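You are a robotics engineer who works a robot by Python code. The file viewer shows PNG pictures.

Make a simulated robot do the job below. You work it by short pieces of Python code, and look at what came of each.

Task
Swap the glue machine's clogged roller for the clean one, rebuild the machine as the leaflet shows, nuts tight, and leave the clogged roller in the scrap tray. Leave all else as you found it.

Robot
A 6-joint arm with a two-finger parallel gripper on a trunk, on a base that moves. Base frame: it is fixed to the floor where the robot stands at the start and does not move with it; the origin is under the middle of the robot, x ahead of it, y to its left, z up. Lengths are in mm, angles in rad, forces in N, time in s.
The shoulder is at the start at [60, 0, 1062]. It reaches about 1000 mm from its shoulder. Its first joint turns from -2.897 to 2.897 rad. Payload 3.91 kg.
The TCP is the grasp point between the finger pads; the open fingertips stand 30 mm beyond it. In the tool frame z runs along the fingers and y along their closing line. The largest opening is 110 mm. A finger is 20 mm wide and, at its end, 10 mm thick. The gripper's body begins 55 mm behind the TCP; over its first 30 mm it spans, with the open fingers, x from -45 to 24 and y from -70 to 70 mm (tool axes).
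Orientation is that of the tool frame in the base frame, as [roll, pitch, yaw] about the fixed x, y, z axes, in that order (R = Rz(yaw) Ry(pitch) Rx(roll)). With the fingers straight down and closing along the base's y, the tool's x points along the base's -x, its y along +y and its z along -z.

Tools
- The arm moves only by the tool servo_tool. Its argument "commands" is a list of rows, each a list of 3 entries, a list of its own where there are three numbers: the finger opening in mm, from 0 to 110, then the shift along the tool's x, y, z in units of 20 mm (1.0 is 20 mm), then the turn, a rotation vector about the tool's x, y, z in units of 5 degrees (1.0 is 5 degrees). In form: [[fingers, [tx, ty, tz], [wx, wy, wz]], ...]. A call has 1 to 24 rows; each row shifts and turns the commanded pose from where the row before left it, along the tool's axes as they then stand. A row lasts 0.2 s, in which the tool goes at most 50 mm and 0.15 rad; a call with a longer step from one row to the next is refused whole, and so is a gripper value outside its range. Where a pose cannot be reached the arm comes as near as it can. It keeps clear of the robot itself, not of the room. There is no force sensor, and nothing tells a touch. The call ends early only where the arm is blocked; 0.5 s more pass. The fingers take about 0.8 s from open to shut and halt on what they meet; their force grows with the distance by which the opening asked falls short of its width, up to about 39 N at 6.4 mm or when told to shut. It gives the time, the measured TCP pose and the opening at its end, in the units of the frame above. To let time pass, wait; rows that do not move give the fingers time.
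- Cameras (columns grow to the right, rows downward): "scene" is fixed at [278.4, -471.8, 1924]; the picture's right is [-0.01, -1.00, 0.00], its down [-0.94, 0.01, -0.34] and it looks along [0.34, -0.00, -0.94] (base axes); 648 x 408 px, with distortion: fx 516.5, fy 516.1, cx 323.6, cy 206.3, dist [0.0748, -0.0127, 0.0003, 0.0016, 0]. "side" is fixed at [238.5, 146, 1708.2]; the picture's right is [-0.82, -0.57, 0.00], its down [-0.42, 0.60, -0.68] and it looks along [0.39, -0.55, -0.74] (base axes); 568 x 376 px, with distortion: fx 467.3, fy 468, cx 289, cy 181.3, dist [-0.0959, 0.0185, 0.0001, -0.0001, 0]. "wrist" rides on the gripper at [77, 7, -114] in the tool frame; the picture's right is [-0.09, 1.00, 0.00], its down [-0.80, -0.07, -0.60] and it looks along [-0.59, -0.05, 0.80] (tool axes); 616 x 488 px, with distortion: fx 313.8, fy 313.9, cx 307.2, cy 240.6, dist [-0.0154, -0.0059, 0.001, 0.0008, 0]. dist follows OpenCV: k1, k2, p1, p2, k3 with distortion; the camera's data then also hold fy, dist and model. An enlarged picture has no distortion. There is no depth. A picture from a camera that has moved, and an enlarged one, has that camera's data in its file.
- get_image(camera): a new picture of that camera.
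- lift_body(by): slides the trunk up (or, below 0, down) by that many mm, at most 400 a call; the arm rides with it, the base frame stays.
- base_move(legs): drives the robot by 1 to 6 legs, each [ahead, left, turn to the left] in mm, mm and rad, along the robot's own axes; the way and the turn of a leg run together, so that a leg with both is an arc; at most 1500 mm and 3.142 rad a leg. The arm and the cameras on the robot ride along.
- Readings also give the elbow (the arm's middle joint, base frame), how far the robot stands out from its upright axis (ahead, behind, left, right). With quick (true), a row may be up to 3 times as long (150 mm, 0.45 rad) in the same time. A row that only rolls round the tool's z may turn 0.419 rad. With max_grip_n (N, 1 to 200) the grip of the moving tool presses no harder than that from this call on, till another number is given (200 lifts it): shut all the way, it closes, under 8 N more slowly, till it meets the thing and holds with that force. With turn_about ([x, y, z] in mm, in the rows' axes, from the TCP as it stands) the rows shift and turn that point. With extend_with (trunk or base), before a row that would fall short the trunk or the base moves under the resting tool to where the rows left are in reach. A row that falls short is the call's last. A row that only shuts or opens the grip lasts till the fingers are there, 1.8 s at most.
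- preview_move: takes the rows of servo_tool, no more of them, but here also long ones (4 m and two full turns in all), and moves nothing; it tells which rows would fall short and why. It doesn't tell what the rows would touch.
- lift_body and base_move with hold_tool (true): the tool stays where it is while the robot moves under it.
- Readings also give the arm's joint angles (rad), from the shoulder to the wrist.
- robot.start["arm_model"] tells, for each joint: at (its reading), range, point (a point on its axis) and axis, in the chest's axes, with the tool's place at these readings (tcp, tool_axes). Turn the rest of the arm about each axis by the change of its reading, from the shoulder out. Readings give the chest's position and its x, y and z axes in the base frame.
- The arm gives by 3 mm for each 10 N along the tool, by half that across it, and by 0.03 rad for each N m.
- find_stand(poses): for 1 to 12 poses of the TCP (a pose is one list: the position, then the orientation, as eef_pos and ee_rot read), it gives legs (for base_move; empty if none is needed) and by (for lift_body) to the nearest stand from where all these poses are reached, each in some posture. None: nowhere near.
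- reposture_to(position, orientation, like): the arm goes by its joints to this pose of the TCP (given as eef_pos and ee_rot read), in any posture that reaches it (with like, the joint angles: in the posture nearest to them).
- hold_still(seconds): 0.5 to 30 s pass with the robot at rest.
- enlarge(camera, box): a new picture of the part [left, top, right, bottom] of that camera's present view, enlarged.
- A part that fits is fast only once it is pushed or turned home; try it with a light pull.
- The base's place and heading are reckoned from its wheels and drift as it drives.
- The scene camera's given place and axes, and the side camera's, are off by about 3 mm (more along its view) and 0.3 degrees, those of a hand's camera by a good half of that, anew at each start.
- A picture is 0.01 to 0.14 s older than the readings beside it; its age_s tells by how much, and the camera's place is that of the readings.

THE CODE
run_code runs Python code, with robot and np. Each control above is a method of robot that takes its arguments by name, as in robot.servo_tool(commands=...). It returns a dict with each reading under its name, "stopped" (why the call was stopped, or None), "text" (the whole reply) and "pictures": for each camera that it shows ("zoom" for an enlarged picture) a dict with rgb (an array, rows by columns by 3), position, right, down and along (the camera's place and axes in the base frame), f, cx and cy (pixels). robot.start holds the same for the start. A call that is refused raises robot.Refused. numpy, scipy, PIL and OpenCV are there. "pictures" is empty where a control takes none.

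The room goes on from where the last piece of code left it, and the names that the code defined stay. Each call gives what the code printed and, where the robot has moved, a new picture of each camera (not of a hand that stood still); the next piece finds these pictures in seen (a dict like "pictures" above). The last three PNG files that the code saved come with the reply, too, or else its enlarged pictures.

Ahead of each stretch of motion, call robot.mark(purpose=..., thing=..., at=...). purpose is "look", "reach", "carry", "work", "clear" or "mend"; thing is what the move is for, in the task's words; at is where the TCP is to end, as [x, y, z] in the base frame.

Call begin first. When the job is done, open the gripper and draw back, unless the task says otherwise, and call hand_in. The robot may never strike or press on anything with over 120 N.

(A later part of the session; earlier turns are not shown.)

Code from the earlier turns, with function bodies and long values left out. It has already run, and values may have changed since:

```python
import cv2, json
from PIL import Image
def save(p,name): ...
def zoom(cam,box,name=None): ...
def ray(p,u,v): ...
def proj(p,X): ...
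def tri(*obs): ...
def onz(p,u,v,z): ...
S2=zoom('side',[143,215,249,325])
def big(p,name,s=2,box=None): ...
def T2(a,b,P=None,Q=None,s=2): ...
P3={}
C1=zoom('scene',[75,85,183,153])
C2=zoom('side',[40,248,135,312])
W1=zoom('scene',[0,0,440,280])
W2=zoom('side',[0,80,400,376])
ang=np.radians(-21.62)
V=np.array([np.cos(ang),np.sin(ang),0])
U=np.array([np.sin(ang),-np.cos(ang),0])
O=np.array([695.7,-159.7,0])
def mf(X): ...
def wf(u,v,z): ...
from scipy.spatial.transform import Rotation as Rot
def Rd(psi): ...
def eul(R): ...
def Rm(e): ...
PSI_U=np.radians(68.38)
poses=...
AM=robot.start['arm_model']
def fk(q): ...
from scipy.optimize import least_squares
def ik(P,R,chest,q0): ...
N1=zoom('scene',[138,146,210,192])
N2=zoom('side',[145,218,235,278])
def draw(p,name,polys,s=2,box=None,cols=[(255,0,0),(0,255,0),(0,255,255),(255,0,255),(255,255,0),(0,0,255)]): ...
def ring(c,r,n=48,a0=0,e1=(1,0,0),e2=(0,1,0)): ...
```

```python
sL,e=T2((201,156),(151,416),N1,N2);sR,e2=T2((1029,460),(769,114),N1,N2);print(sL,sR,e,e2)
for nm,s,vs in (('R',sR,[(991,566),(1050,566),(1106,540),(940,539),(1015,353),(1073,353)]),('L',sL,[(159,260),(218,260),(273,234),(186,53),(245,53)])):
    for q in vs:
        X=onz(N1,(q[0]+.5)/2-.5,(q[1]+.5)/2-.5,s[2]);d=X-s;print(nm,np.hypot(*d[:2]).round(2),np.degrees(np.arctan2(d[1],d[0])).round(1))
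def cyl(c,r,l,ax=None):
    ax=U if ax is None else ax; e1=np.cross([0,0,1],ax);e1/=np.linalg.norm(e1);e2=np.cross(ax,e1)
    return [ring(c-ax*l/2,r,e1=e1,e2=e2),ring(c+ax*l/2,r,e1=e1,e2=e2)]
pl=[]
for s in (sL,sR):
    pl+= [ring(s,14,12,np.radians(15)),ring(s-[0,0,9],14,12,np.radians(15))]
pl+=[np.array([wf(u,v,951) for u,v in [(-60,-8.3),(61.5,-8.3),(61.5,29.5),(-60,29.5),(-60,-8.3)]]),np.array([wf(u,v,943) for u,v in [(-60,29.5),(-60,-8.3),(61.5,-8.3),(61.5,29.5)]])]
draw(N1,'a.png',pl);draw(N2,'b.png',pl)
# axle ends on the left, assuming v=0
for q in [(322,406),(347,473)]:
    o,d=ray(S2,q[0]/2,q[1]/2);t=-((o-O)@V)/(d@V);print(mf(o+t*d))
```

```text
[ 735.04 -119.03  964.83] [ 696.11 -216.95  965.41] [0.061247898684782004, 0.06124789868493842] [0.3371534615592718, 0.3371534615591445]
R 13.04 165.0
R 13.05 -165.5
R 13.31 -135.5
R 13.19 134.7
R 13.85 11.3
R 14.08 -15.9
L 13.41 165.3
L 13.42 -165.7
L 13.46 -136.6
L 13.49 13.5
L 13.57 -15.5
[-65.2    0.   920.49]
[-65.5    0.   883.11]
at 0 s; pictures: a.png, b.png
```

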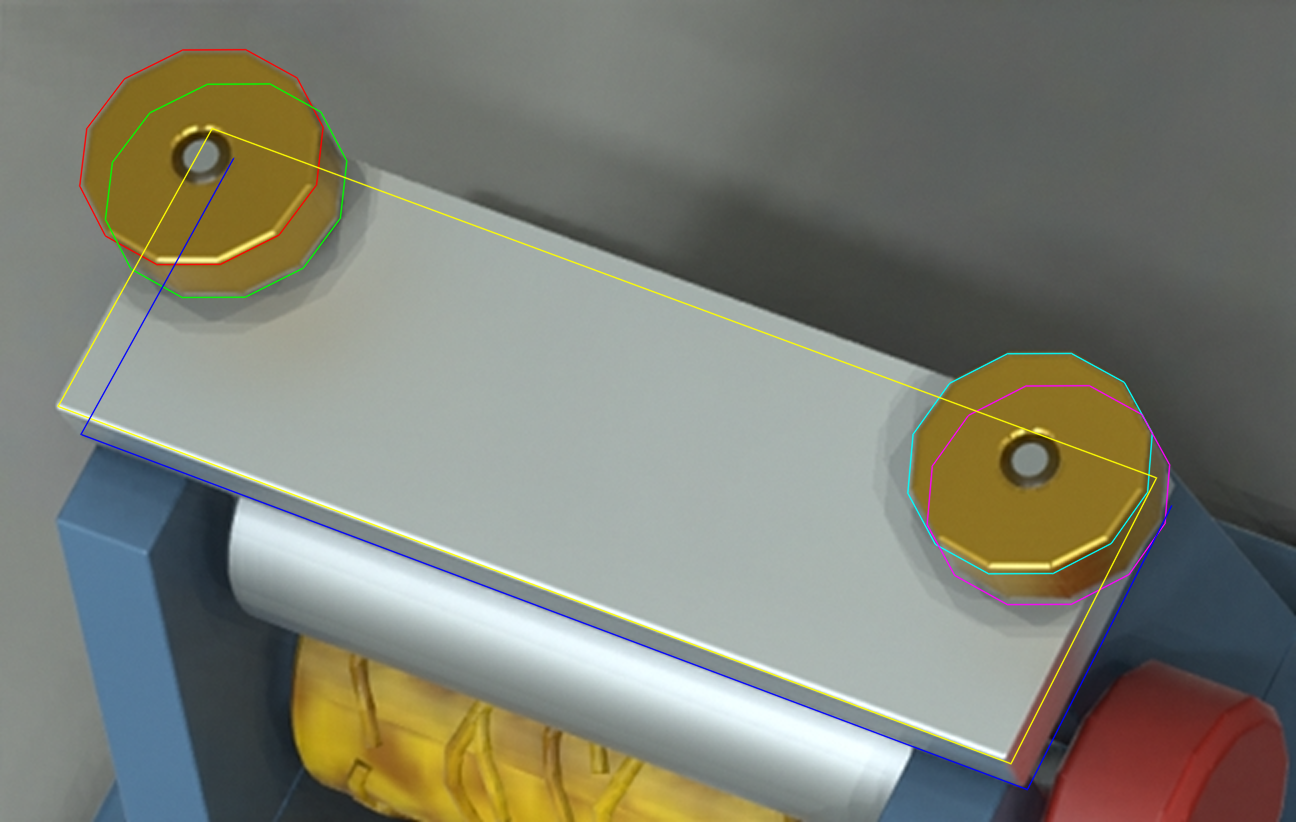

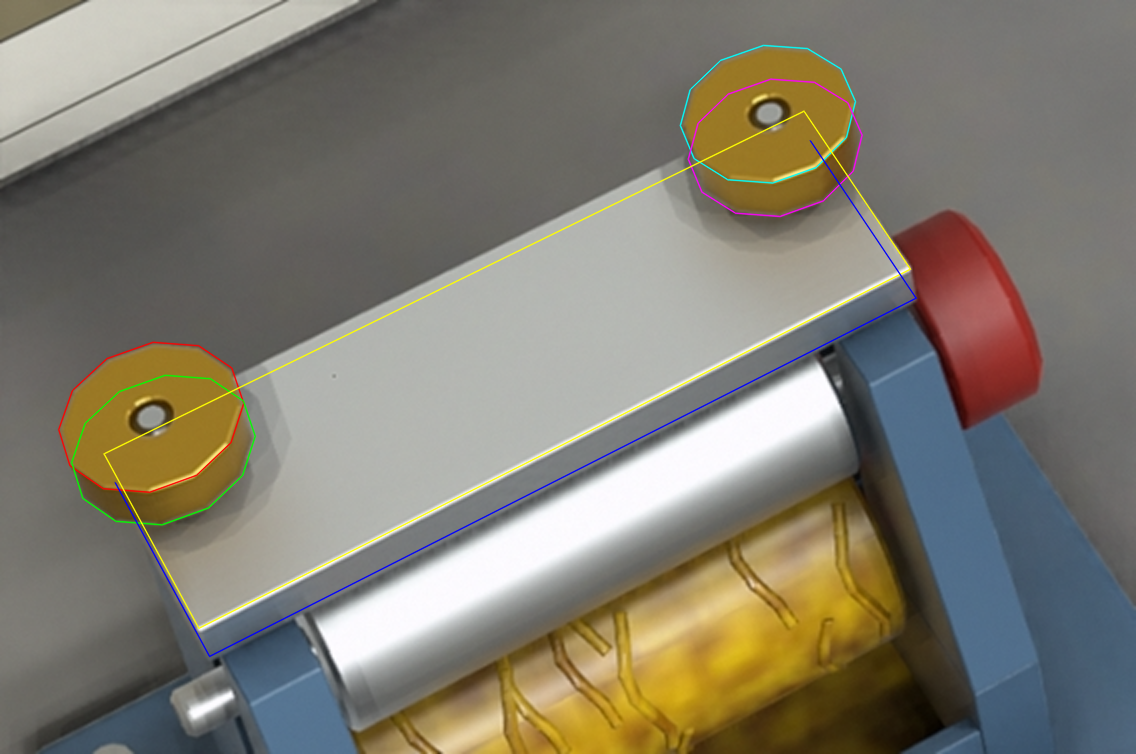

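```python
ST={'r':robot.start,'psi':np.pi,'grip':110.}
def upd(r):
    ST['r']=r
    R=Rm(r['ee_rot']);a=np.arctan2(R[1,0],R[0,0]);q=r['joint angles']
    ref=np.pi-(q[0]+q[6])+r['robot x, y, heading'][2]
    ST['psi']=a+2*np.pi*np.round((ref-a)/(2*np.pi));return r
def show(r=None):
    r=r or ST['r'];R=Rm(r['ee_rot'])
    print('t',r['time_s'],'pos',np.array(r['eef_pos']),'mf',mf(r['eef_pos']),'psi %.2f'%np.degrees(ST['psi']),'zaxis',np.round(R[:,2]*1000),'grip',r['grip_width'],'q',r['joint angles'],'stopped',r['stopped'])
def rows_from(poses,P0=None,R0=None):
    P=np.array(ST['r']['eef_pos'],float) if P0 is None else P0;R=Rm(ST['r']['ee_rot']) if R0 is None else R0
    rows=[]
    for p,Rn,g in poses:
        t=R.T@(p-P)/20;w=np.degrees(Rot.from_matrix(R.T@Rn).as_rotvec())/5
        rows.append([float(g),[float(x) for x in t],[float(x) for x in w]]);P,R=p,Rn
    return rows
def plan(wps,v=42,w=0.135,rad=30,slow_end=None,start=None,ease=True):
    # wps: (pos, psi or None, grip or None); corners are rounded
    p0=np.r_[ST['r']['eef_pos'],ST['psi'],ST['grip']] if start is None else start
    pts=[p0]
    for p,ps,g in wps: pts.append(np.r_[p,pts[-1][3] if ps is None else ps,pts[-1][4] if g is None else g])
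    D=[pts[0]]
    def seg(a,b,n=60): return [a+(b-a)*t for t in np.linspace(0,1,n)[1:]]
    for i in range(1,len(pts)-1):
        a,b,c=pts[i-1],pts[i],pts[i+1]
        la=max(np.linalg.norm((b-a)[:3]),1e-6);lc=max(np.linalg.norm((c-b)[:3]),1e-6)
        A=b+(a-b)*min(rad/la,.5);C=b+(c-b)*min(rad/lc,.5)
        D+=seg(D[-1],A);D+=[(1-t)**2*A+2*t*(1-t)*b+t*t*C for t in np.linspace(0,1,40)[1:]]
    D+=seg(D[-1],pts[-1]);D=np.array(D)
    dl=np.linalg.norm(np.diff(D[:,:3],axis=0),axis=1);rem=np.cumsum(dl[::-1])[::-1];done=np.cumsum(dl)
    vv=np.full(len(dl),float(v))
    if ease: vv=np.minimum(vv,np.minimum(np.sqrt(36+24*done),np.sqrt(16+16*rem)))
    if slow_end: vv=np.minimum(vv,slow_end[1]+0.5*np.maximum(rem-slow_end[0],0))
    ds=np.maximum(dl/vv,np.abs(np.diff(D[:,3]))/w)+1e-9
    s=np.r_[0,np.cumsum(ds)];n=max(1,int(np.ceil(s[-1])))
    return np.stack([np.interp(np.linspace(0,s[-1],n+1)[1:],s,D[:,k]) for k in range(5)],1)
def run(Q,**kw):
    poses=[(q[:3],Rd(q[3]),q[4]) for q in Q]
    n=len(poses);k=int(np.ceil(n/24));idx=np.array_split(np.arange(n),k)
    for ii in idx:
        r=upd(robot.servo_tool(commands=rows_from([poses[i] for i in ii]),**kw));ST['grip']=poses[ii[-1]][2]
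        if r['stopped']: print('STOP',r['stopped']);break
    return r
def mark(p,t,at): robot.mark(purpose=p,thing=t,at=[float(x) for x in at])
tgt=np.r_[sR[:2],1040]
mark('reach','right nut',np.r_[sR[:2],986])
r=upd(robot.base_move(legs=[[140,-110,0]]));show()
Q=plan([(np.array([560,-290,1110]),np.radians(35),60),(tgt,0,50)],rad=120,w=0.145);print(len(Q))
print(robot.preview_move(commands=rows_from([(q[:3],Rd(q[3]),q[4]) for q in Q][:24]))['text'])
```

```text
t 1.9 pos [ 220.5 -555.2 1122.6] mf [ 542.76 -296.05 1122.6 ] psi 180.15 zaxis [   -1.     1. -1000.] grip 110.2 q [1.396, 0.389, 0.0, 1.478, 0.003, 1.274, -1.396] stopped None
24
would fall short: row 24 (row 24: joint 6 at its end (1 is at the shoulder); short by 8.0 mm and 0.035 rad; no clear posture reaches the last pose from here; it does with the base 71.0 mm ahead and 71.0 to the left; it does with the tool turned by [0.262, 0.0, 0.0] rad about the base axes; with extend_with the robot looks for a place from which the rows are in reach)
at 2 s; pictures: scene, wrist, side
```

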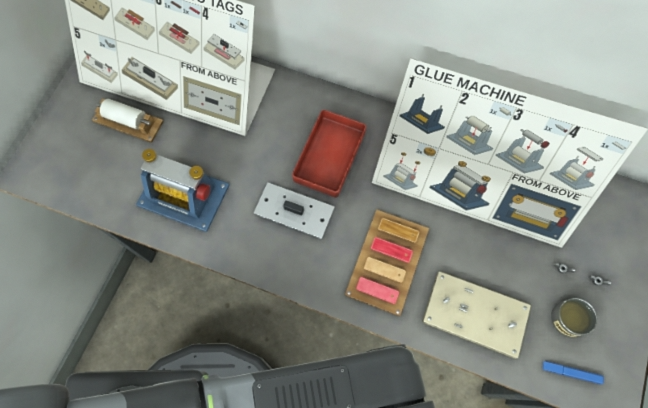

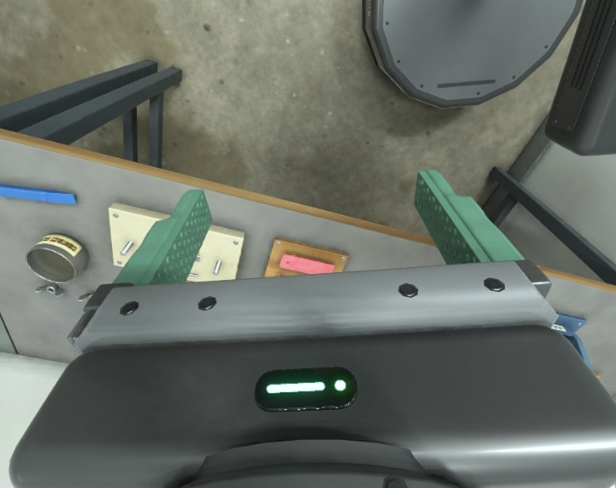

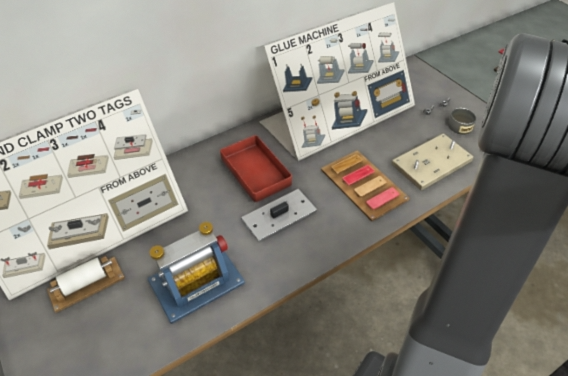

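```python
tgt=np.r_[sR[:2],1025]
Q=plan([(np.array([670,-235,1095]),np.radians(48),56),(tgt,np.radians(30),50)],rad=80,w=0.145);print(len(Q))
r=run(Q);show();print(tgt);print(r['text'])
Z=zoom('wrist',[200,100,420,274],'a.png');print({k:v for k,v in Z.items() if k!='rgb'})
```

```text
21
t 7.7 pos [ 695.9 -217.5 1023.9] mf [  53.66   21.48 1023.9 ] psi 29.91 zaxis [   -2.    -6. -1000.] grip 49.9 q [0.103, 0.606, 0.0, 1.457, 0.0, 1.075, 2.52] stopped None
[ 696.11 -216.95 1025.  ]
time_s: 7.7
eef_pos: [695.9, -217.5, 1023.9]
ee_rot: [3.137, 0.005, 0.522]
grip_width: 49.9
joint angles: [0.103, 0.606, 0.0, 1.457, 0.0, 1.075, 2.52]
elbow: [400.8, -129.8, 1444.2]
joints allow a turn about the tool's z of: [0.349, -5.411]
trunk travel left (down, up): [-477.0, 63.0]
robot x, y, heading: [140.8, -111.8, 0.002]
stands out: [653.0, 280.0, 281.0, 280.0]
chest position: [146.2, -105.2, 1062.5]
chest axes: [[1.0, 0.003, -0.0063], [-0.003, 1.0, -0.0049], [0.0063, 0.0049, 1.0]]
{'position': array([ 765.2, -185.9, 1134.3]), 'right': array([ 0.42, -0.91,  0.  ]), 'down': array([-0.73, -0.33,  0.6 ]), 'along': array([-0.54, -0.25, -0.8 ]), 'f': 873.0, 'cx': 300.4, 'cy': 394.2, 'age_s': 0.049}
at 8 s; pictures: scene, wrist, side, a.png
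```

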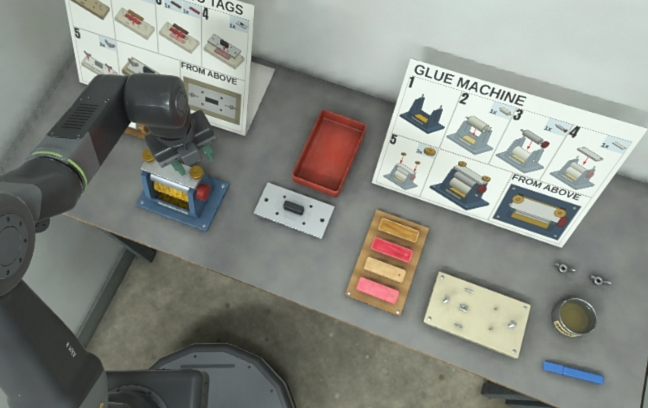

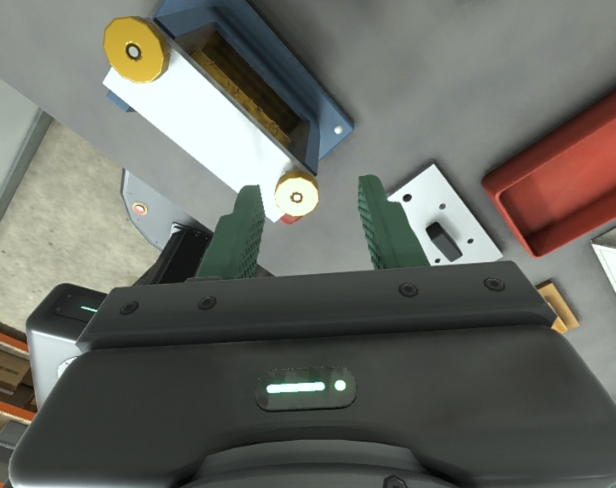

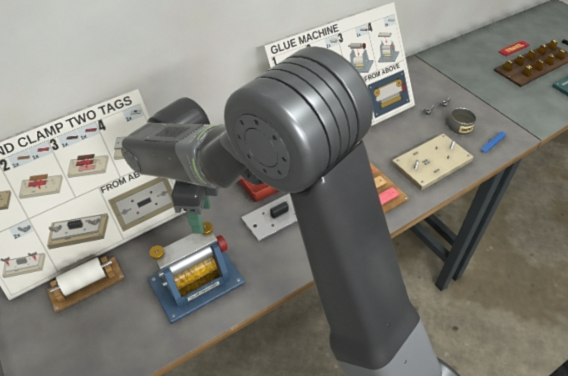

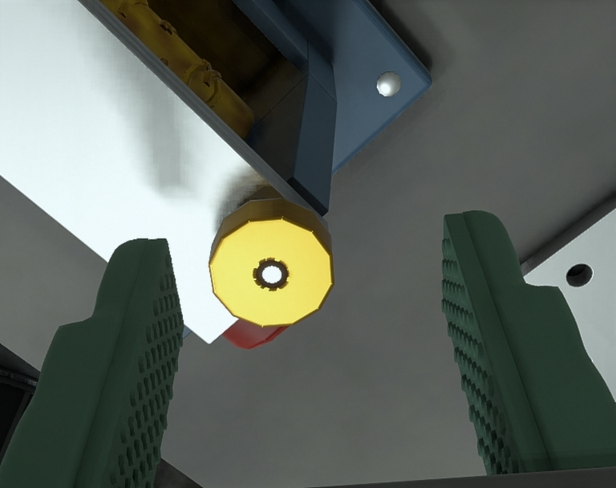

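```python
Wz=zoom('wrist',[70,0,390,254]);big(Wz,'a.png')
F1=zoom('scene',[135,120,243,200]);F2=zoom('side',[150,180,250,270])
def tool(r=None):
    r=r or ST['r'];return np.array(r['eef_pos'],float),Rm(r['ee_rot'])
def fingers(r=None,w=None):
    r=r or ST['r'];P,R=tool(r);w=(r['grip_width'] if w is None else w)/2
    return [np.array([P+R@[x,s*y,30] for x,y in [(-10,w),(10,w),(10,w+10),(-10,w+10),(-10,w)]]) for s in (1,-1)]
draw(F1,'b.png',fingers());draw(F2,'c.png',fingers())
print(onz(Z,271,274,965.4),onz(Z,388,84,844))
```

```text
[ 678.13 -219.52  965.4 ] [ 696.17 -250.37  844.  ]
at 8 s; pictures: a.png, b.png, c.png
```

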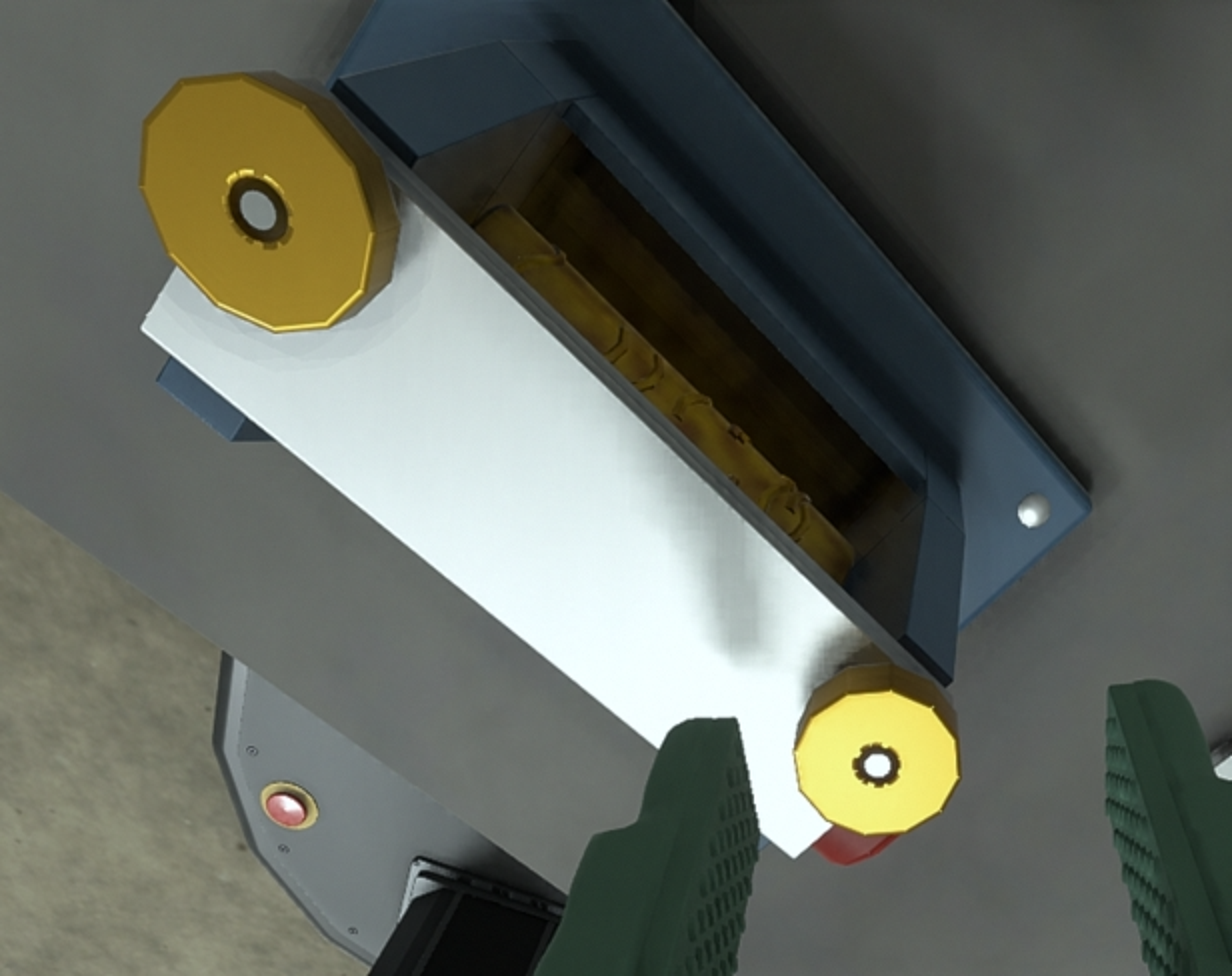

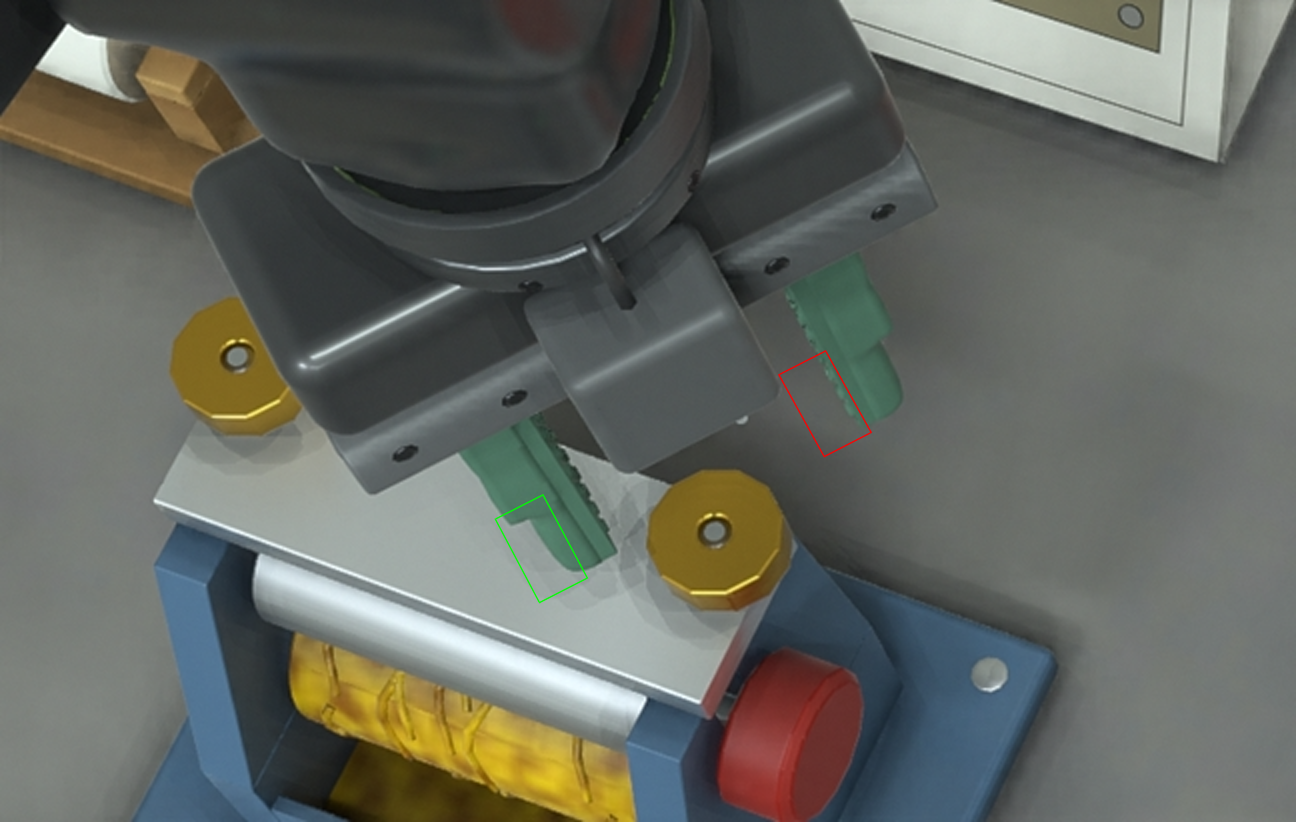

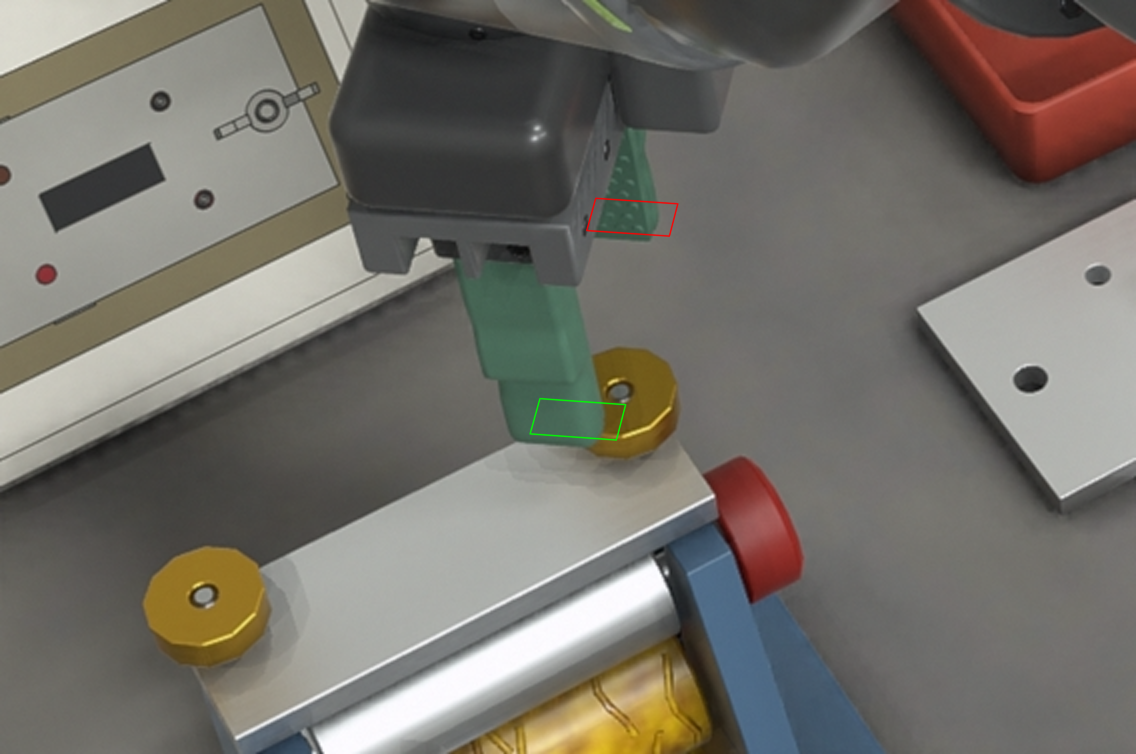

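```python
def h(u,v,s=2): return ((u+.5)/s-.5,(v+.5)/s-.5)
obs=[(sL,h(258,210)),(sR,h(877,765)),(np.array([714.93,-247.74,844.5]),h(1033,511)),(P3['plateFL'],h(141,327)),(P3['plateFR'],h(794,858)),(P3['cheekL_top_outer_front'],h(155,378)),(P3['cheekL_top_inner_front'],h(231,441))]
C0=(sL+sR)/2
for mode in (0,1):
    def xf(x,X): return Rot.from_rotvec([x[4]*mode,x[5]*mode,x[3]]).apply(X-C0)+C0+x[:3]
    f=lambda x:np.concatenate([proj(Wz,xf(x,X))[0]-q for X,q in obs]+[x[4:]*10])
    s=least_squares(f,np.zeros(6));print(s.x[:3],np.degrees(s.x[3:]),s.fun)
    print(xf(s.x,sL),xf(s.x,sR))
# fingertip corner, seen in both fixed cameras: +y finger inner -x corner
X,e=T2((871,424),(651,240),F1,F2);P,R=tool();print(X,e,P+R@[-10,25,30],P+R@[-10,25,30]-X)
X,e=T2((577,571),(597,447),F1,F2);print(X,e,P+R@[-9,-34,30]-X)
X,e=T2((373,494),(577,285),F1,F2);print(X,e,R.T@(X-P))
draw(Z,'a.png',fingers())
```

```text
[-16.58  -1.22   4.75] [0.21 0.   0.  ] [-1.92  0.37 -1.97  1.74  1.12 -2.78  1.22  0.5   0.06  1.73  1.96 -0.82
  0.2  -1.53  0.    0.  ]
[ 718.28 -120.18  969.58] [ 679.71 -218.24  970.16]
[-16.12  -1.38   4.59] [0.35 0.35 0.96] [-0.93 -0.94 -0.62  0.31 -1.35 -1.05  0.92  0.7   0.85  1.8   1.25 -0.
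 -0.39 -0.72  0.06  0.17]
[ 718.61 -120.29  969.4 ] [ 680.29 -218.45  970.03]
[ 712.97 -249.38  978.38] [0.544581163300524, 0.5445811633004016] [ 699.64 -244.35  994.07] [-13.33   5.03  15.69]
[ 681.45 -195.09  979.38] [0.8071743277730851, 0.8071743277732137] [-10.37   2.38  14.41]
[ 659.74 -183.29 1066.71] [0.13160589393266153, 0.13160589393285832] [-14.5  -47.48 -42.96]
at 8 s; pictures: a.png
```

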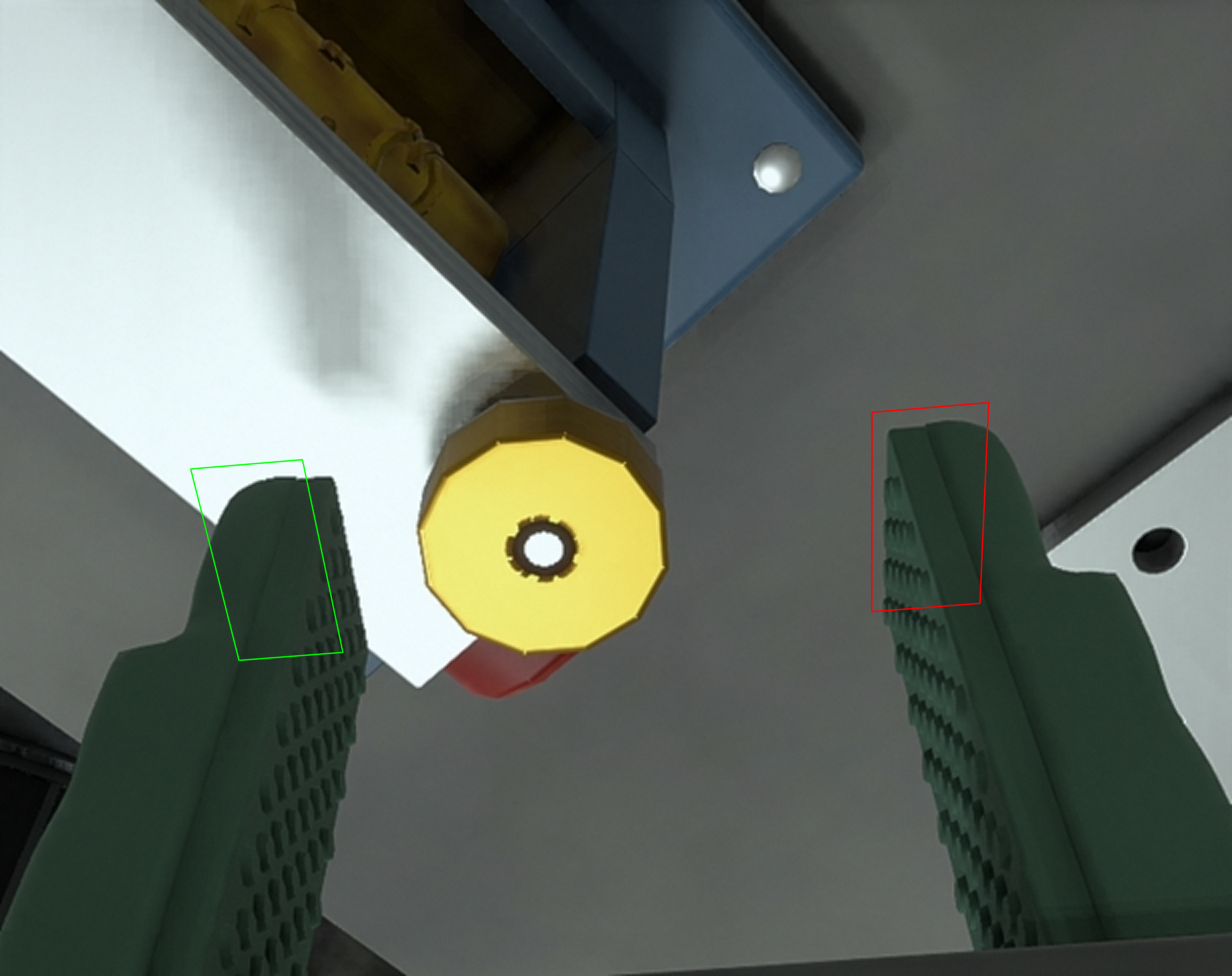

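```python
def camtool(p,r=None):
    P,R=tool(r);return R.T@(p['position']-P),R.T@np.array([p['right'],p['down'],p['along']]).T
np.set_printoptions(precision=4)
print(camtool(robot.start['pictures']['wrist'],robot.start))
print(camtool(seen['wrist']));print(camtool(Z))
g=robot.get_image(camera='wrist');print(g.keys());print(camtool(g['pictures']['wrist']));print(g['text'])
print(r.keys(), r['pictures'].keys())
np.set_printoptions(precision=2)
F1=zoom('scene',[165,130,225,175]);F2=zoom('side',[168,188,228,238])
big(F1,'a.png');big(F2,'b.png')
```

```text
(array([  79.4045,    5.7309, -113.9359]), array([[-0.0897, -0.801 , -0.592 ],
       [ 0.996 , -0.0717, -0.0538],
       [ 0.0006, -0.5944,  0.8042]]))
(array([  75.2742,    7.6711, -110.7437]), array([[-0.0904, -0.8011, -0.5917],
       [ 0.9959, -0.0716, -0.0551],
       [ 0.0017, -0.5942,  0.8043]]))
(array([  75.2742,    7.6711, -110.7437]), array([[-0.0904, -0.8011, -0.5917],
       [ 0.9959, -0.0716, -0.0551],
       [ 0.0017, -0.5942,  0.8043]]))
dict_keys(['stopped', 'text', 'taken', 'pictures'])
(array([  75.2742,    7.6711, -110.7437]), array([[-0.0904, -0.8011, -0.5917],
       [ 0.9959, -0.0716, -0.0551],
       [ 0.0017, -0.5942,  0.8043]]))
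taken
dict_keys(['stopped', 'text', 'time_s', 'eef_pos', 'ee_rot', 'grip_width', 'joint angles', 'elbow', "joints allow a turn about the tool's z of", 'trunk travel left (down, up)', 'robot x, y, heading', 'stands out', 'chest position', 'chest axes', 'pictures']) dict_keys([])
at 8 s; pictures: a.png, b.png
```

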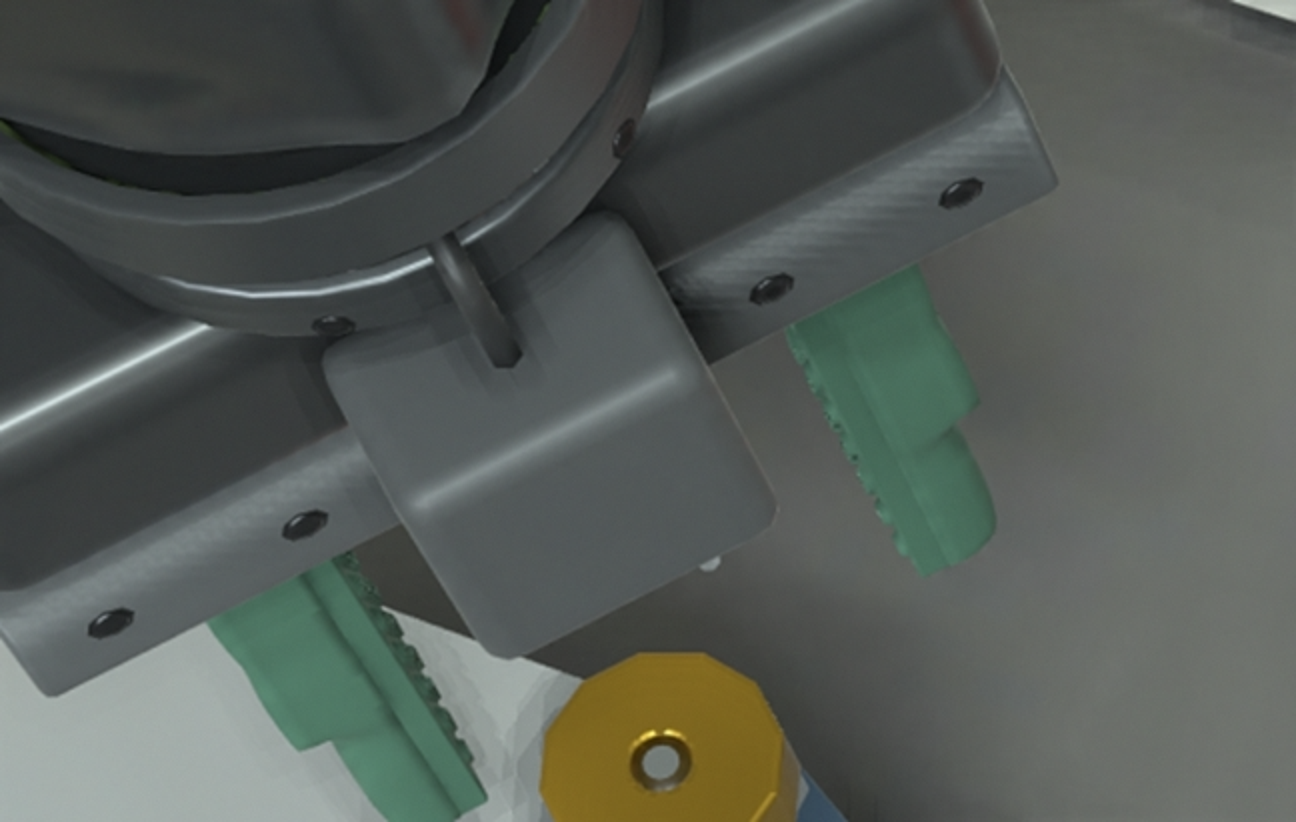

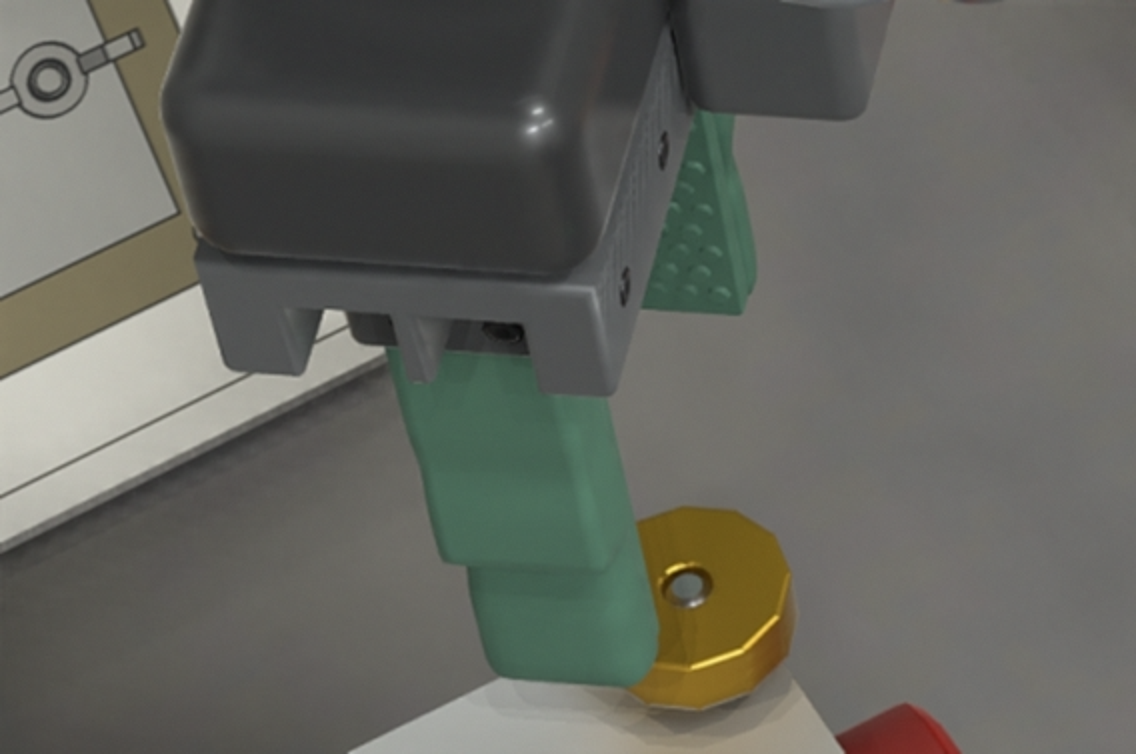

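```python
X,e=T2((925,577),(741,315),F1,F2);Y,e2=T2((660,762),(687,589),F1,F2);print(X,e,Y,e2,X-Y)
for a,b in [((111,622),(625,287)),((305,524),(663,151)),((53,697),(612,397))]:
    Xs,e=T2(a,b,F1,F2);print(Xs,e,tool()[1].T@(Xs-X))
w0=robot.start['pictures']['wrist'];w1=g['pictures']['wrist']
def crop(p,box,s):
    return cv2.resize(np.asarray(p['rgb']).astype(np.uint8)[box[1]:box[3],box[0]:box[2]],None,fx=s,fy=s,interpolation=cv2.INTER_CUBIC)
A=np.vstack([np.hstack([crop(w0,(180,175,220,225),12),crop(w0,(405,160,445,210),12)]),np.hstack([crop(w1,(235,175,275,225),12),crop(w1,(345,160,385,210),12)])])
Image.fromarray(A).save('a.png')
```

```text
[ 711.7  -248.22  979.87] [0.28796231310595727, 0.2879623131057353] [ 696.12 -217.01  964.99] [0.4606855280821087, 0.4606855280822751] [ 15.58 -31.22  14.88]
[ 663.07 -191.47 1076.2 ] [0.2811345302074621, 0.28113453020743956] [-14.33 -73.   -96.59]
[ 673.49 -209.59 1076.31] [0.2795994163809235, 0.2795994163812207] [-14.34 -52.1  -96.61]
[ 659.41 -183.31 1066.59] [0.22266975059746533, 0.22266975059757635] [-13.4  -81.94 -87.03]
at 8 s; pictures: a.png
```

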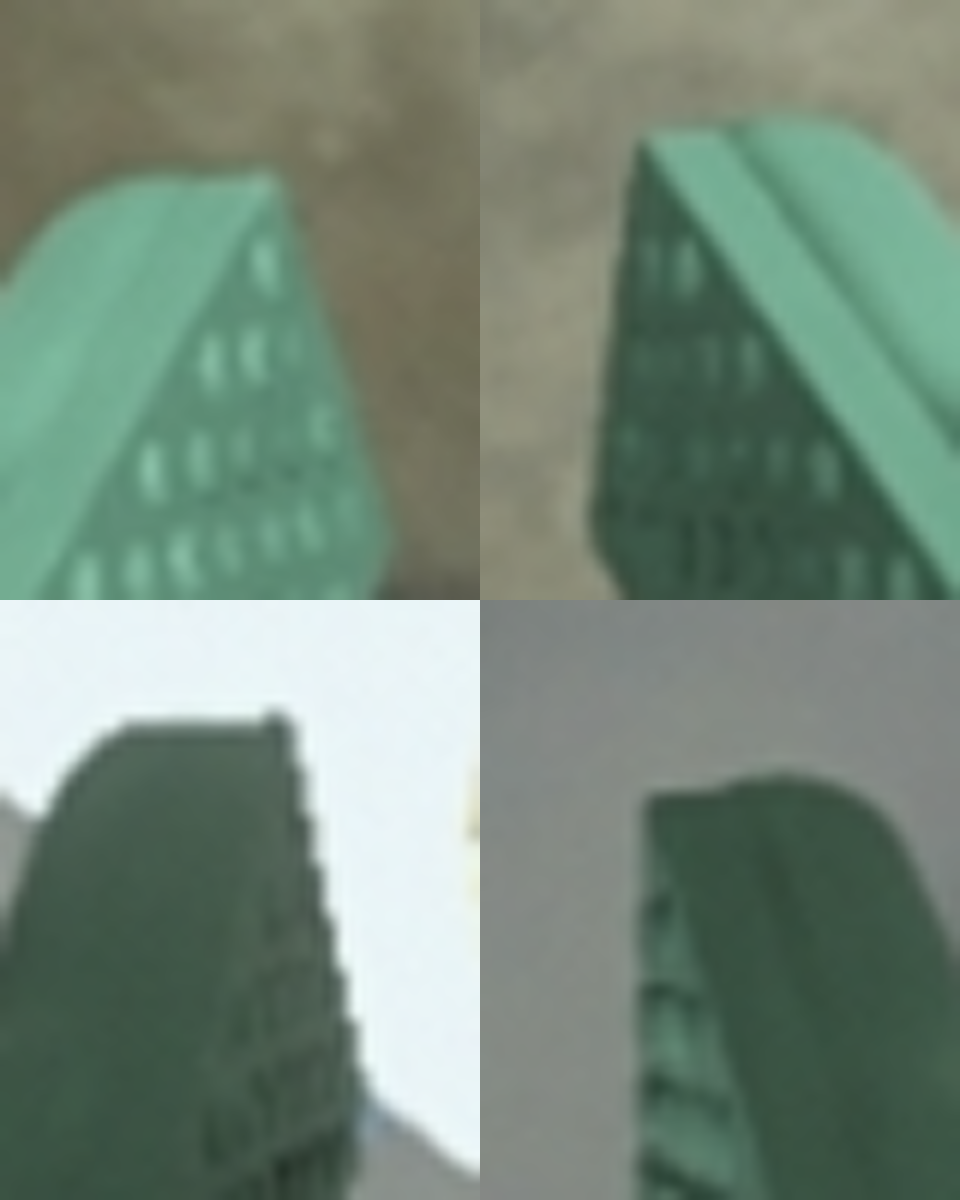

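```python
RC=(camtool(w0,robot.start)[1]+camtool(Z)[1])/2;u_,_,vt=np.linalg.svd(RC);RC=u_@vt
def incam(p,t,P=np.zeros(3),R=np.eye(3)):
    q=dict(p);q['position']=P+R@t;M=R@RC;q['right'],q['down'],q['along']=M.T;return q
ob=[(w0,110.2,-1,1,(202.67,188.83),1),(w0,110.2,1,1,(417.92,170.58),1),(w0,110.2,-1,-1,(212.3,219.9),.5),(w0,110.2,1,-1,(413.5,202.8),.5),(Z,49.9,-1,1,h(333,477),.5),(Z,49.9,1,1,h(890,429),.5)]
def f(x): return np.concatenate([(proj(incam(p,x[:3]),[sx*x[3],sy*(w/2+x[4]),30])[0]-q)*k for p,w,sy,sx,q,k in ob])
s=least_squares(f,[77,7,-114,10,0]);print(s.x,s.fun);TC=s.x[:3].copy()
def wc(p,r=None):
    P,R=tool(r);return incam(p,TC,P,R)
Wc=wc(Wz)
for mode in (0,1):
    def xf(x,X): return Rot.from_rotvec([x[4]*mode,x[5]*mode,x[3]]).apply(X-C0)+C0+x[:3]
    s=least_squares(lambda x:np.concatenate([proj(Wc,xf(x,X))[0]-q for X,q in obs]+[x[4:]*10]),np.zeros(6));print(s.x[:3],np.degrees(s.x[3:]),xf(s.x,sL),xf(s.x,sR))
P,R=tool();print('fixed-camera estimate of nut',P+R@[-10,25.5,30]-(X-Y))
```

```text
[  80.86    5.98 -119.81    9.51    1.16] [ 0.25  0.16  0.2   0.63  0.08 -0.4   0.27  0.38 -0.24 -0.54 -0.19 -0.03]
[-12.54   2.95  13.77] [0.22 0.   0.  ] [ 722.31 -116.01  978.6 ] [ 683.76 -214.08  979.18]
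[-12.09   2.81  13.6 ] [0.37 0.31 0.95] [ 722.63 -116.09  978.38] [ 684.34 -214.27  979.06]
fixed-camera estimate of nut [ 684.3  -213.57  979.19]
at 8 s; pictures: none, as the robot has not moved
```

```python
O_fix=O.copy();U_fix=U.copy();V_fix=V.copy()
OFF=np.array([-12.3,2.9,13.7])
nR=np.array([684.0,-213.9,979.1]);nL=np.array([722.5,-116.0,978.6])
ang=np.radians(-21.42);V=np.array([np.cos(ang),np.sin(ang),0]);U=np.array([np.sin(ang),-np.cos(ang),0])
O=np.r_[((nR+nL)/2)[:2],0]-21.5*V
PSI_U=ang+np.pi/2
tgt=np.r_[nR[:2],997.8]
mark('reach','right nut',tgt)
Q=plan([(np.r_[nR[:2],1016],np.radians(30),44),(tgt,None,40)],rad=8,v=12);print(len(Q))
r=run(Q);show();print(tgt)
def look(box=(240,130,380,241),name=None):
    p=zoom('wrist',list(box));c=wc(p);c['raw']=p['position']
    if name: big(c,name)
    return c
Z2=look(name='a.png');print(camtool({**Z2,'position':Z2['raw']})[0])
draw(Z2,'a.png',[[nR],ring(nR,13.5,12,np.radians(15))]+fingers())
```

```text
4
t 9.1 pos [ 682.7 -214.4  996. ] mf [ 53.54  20.43 996.  ] psi 30.31 zaxis [    0.    -0. -1000.] grip 44.0 q [0.099, 0.618, 0.0, 1.525, 0.007, 0.99, 2.512] stopped None
[ 684.  -213.9  997.8]
[  74.75    7.72 -114.1 ]
at 9 s; pictures: scene, wrist, side, a.png
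```

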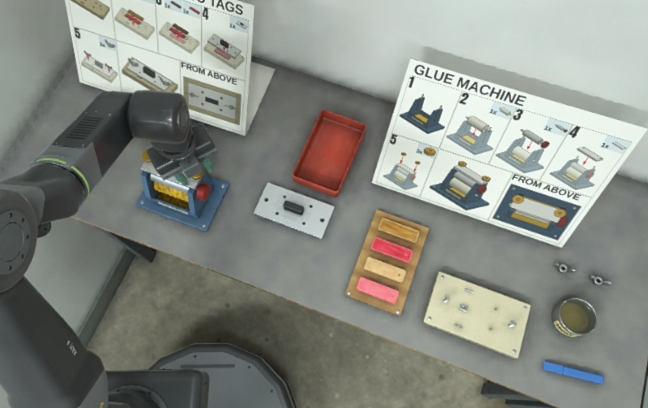

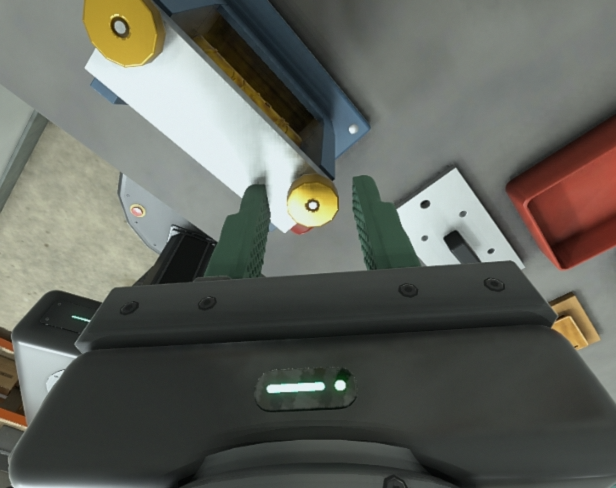

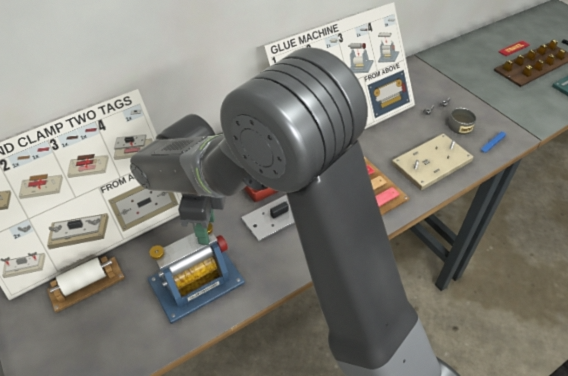

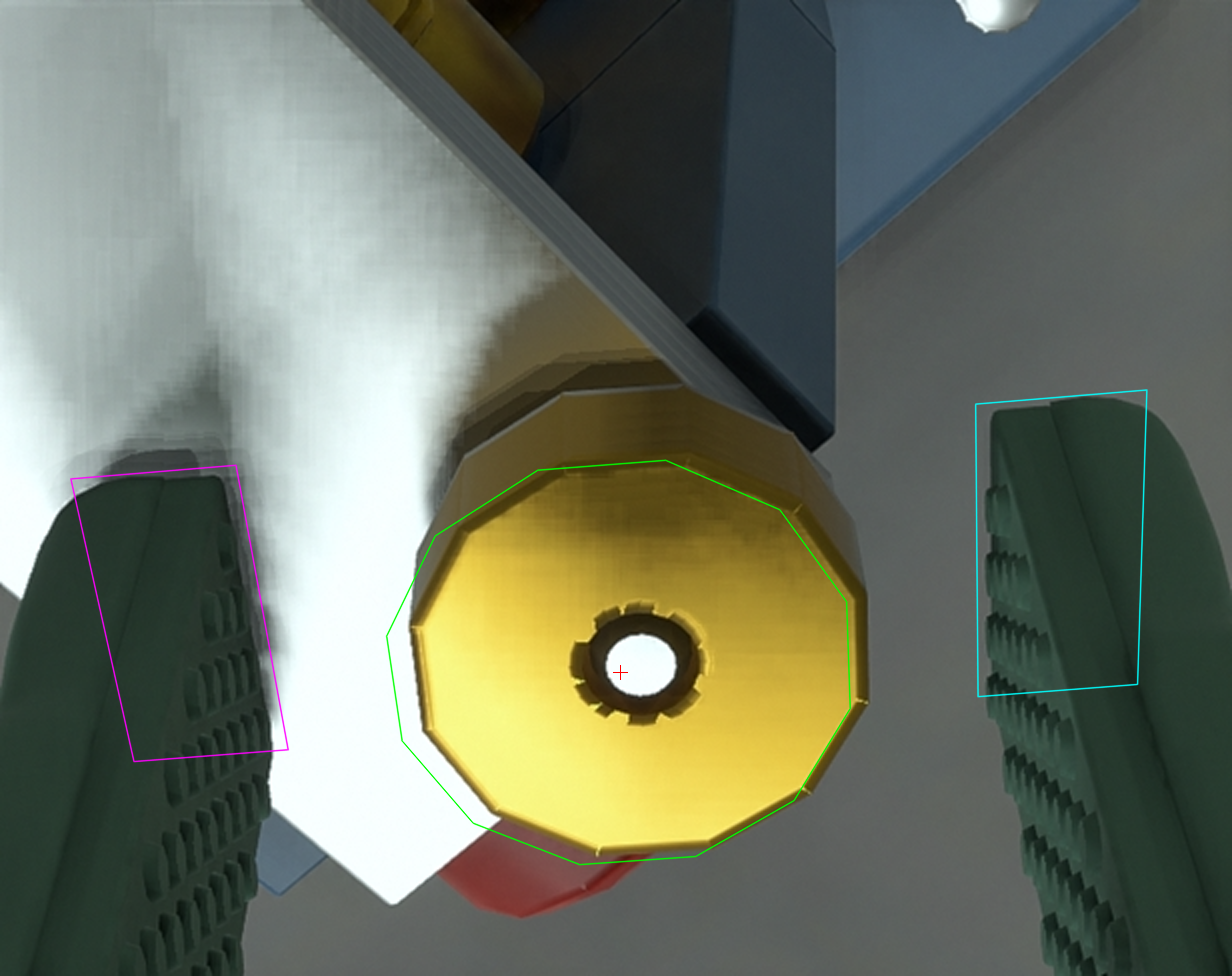

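```python
Wz2=look((70,0,390,254),'a.png')
G1=zoom('scene',[165,150,225,195]);G2=zoom('side',[175,205,235,255]);big(G1,'b.png');big(G2,'c.png')
```

```text
at 9 s; pictures: a.png, b.png, c.png
```

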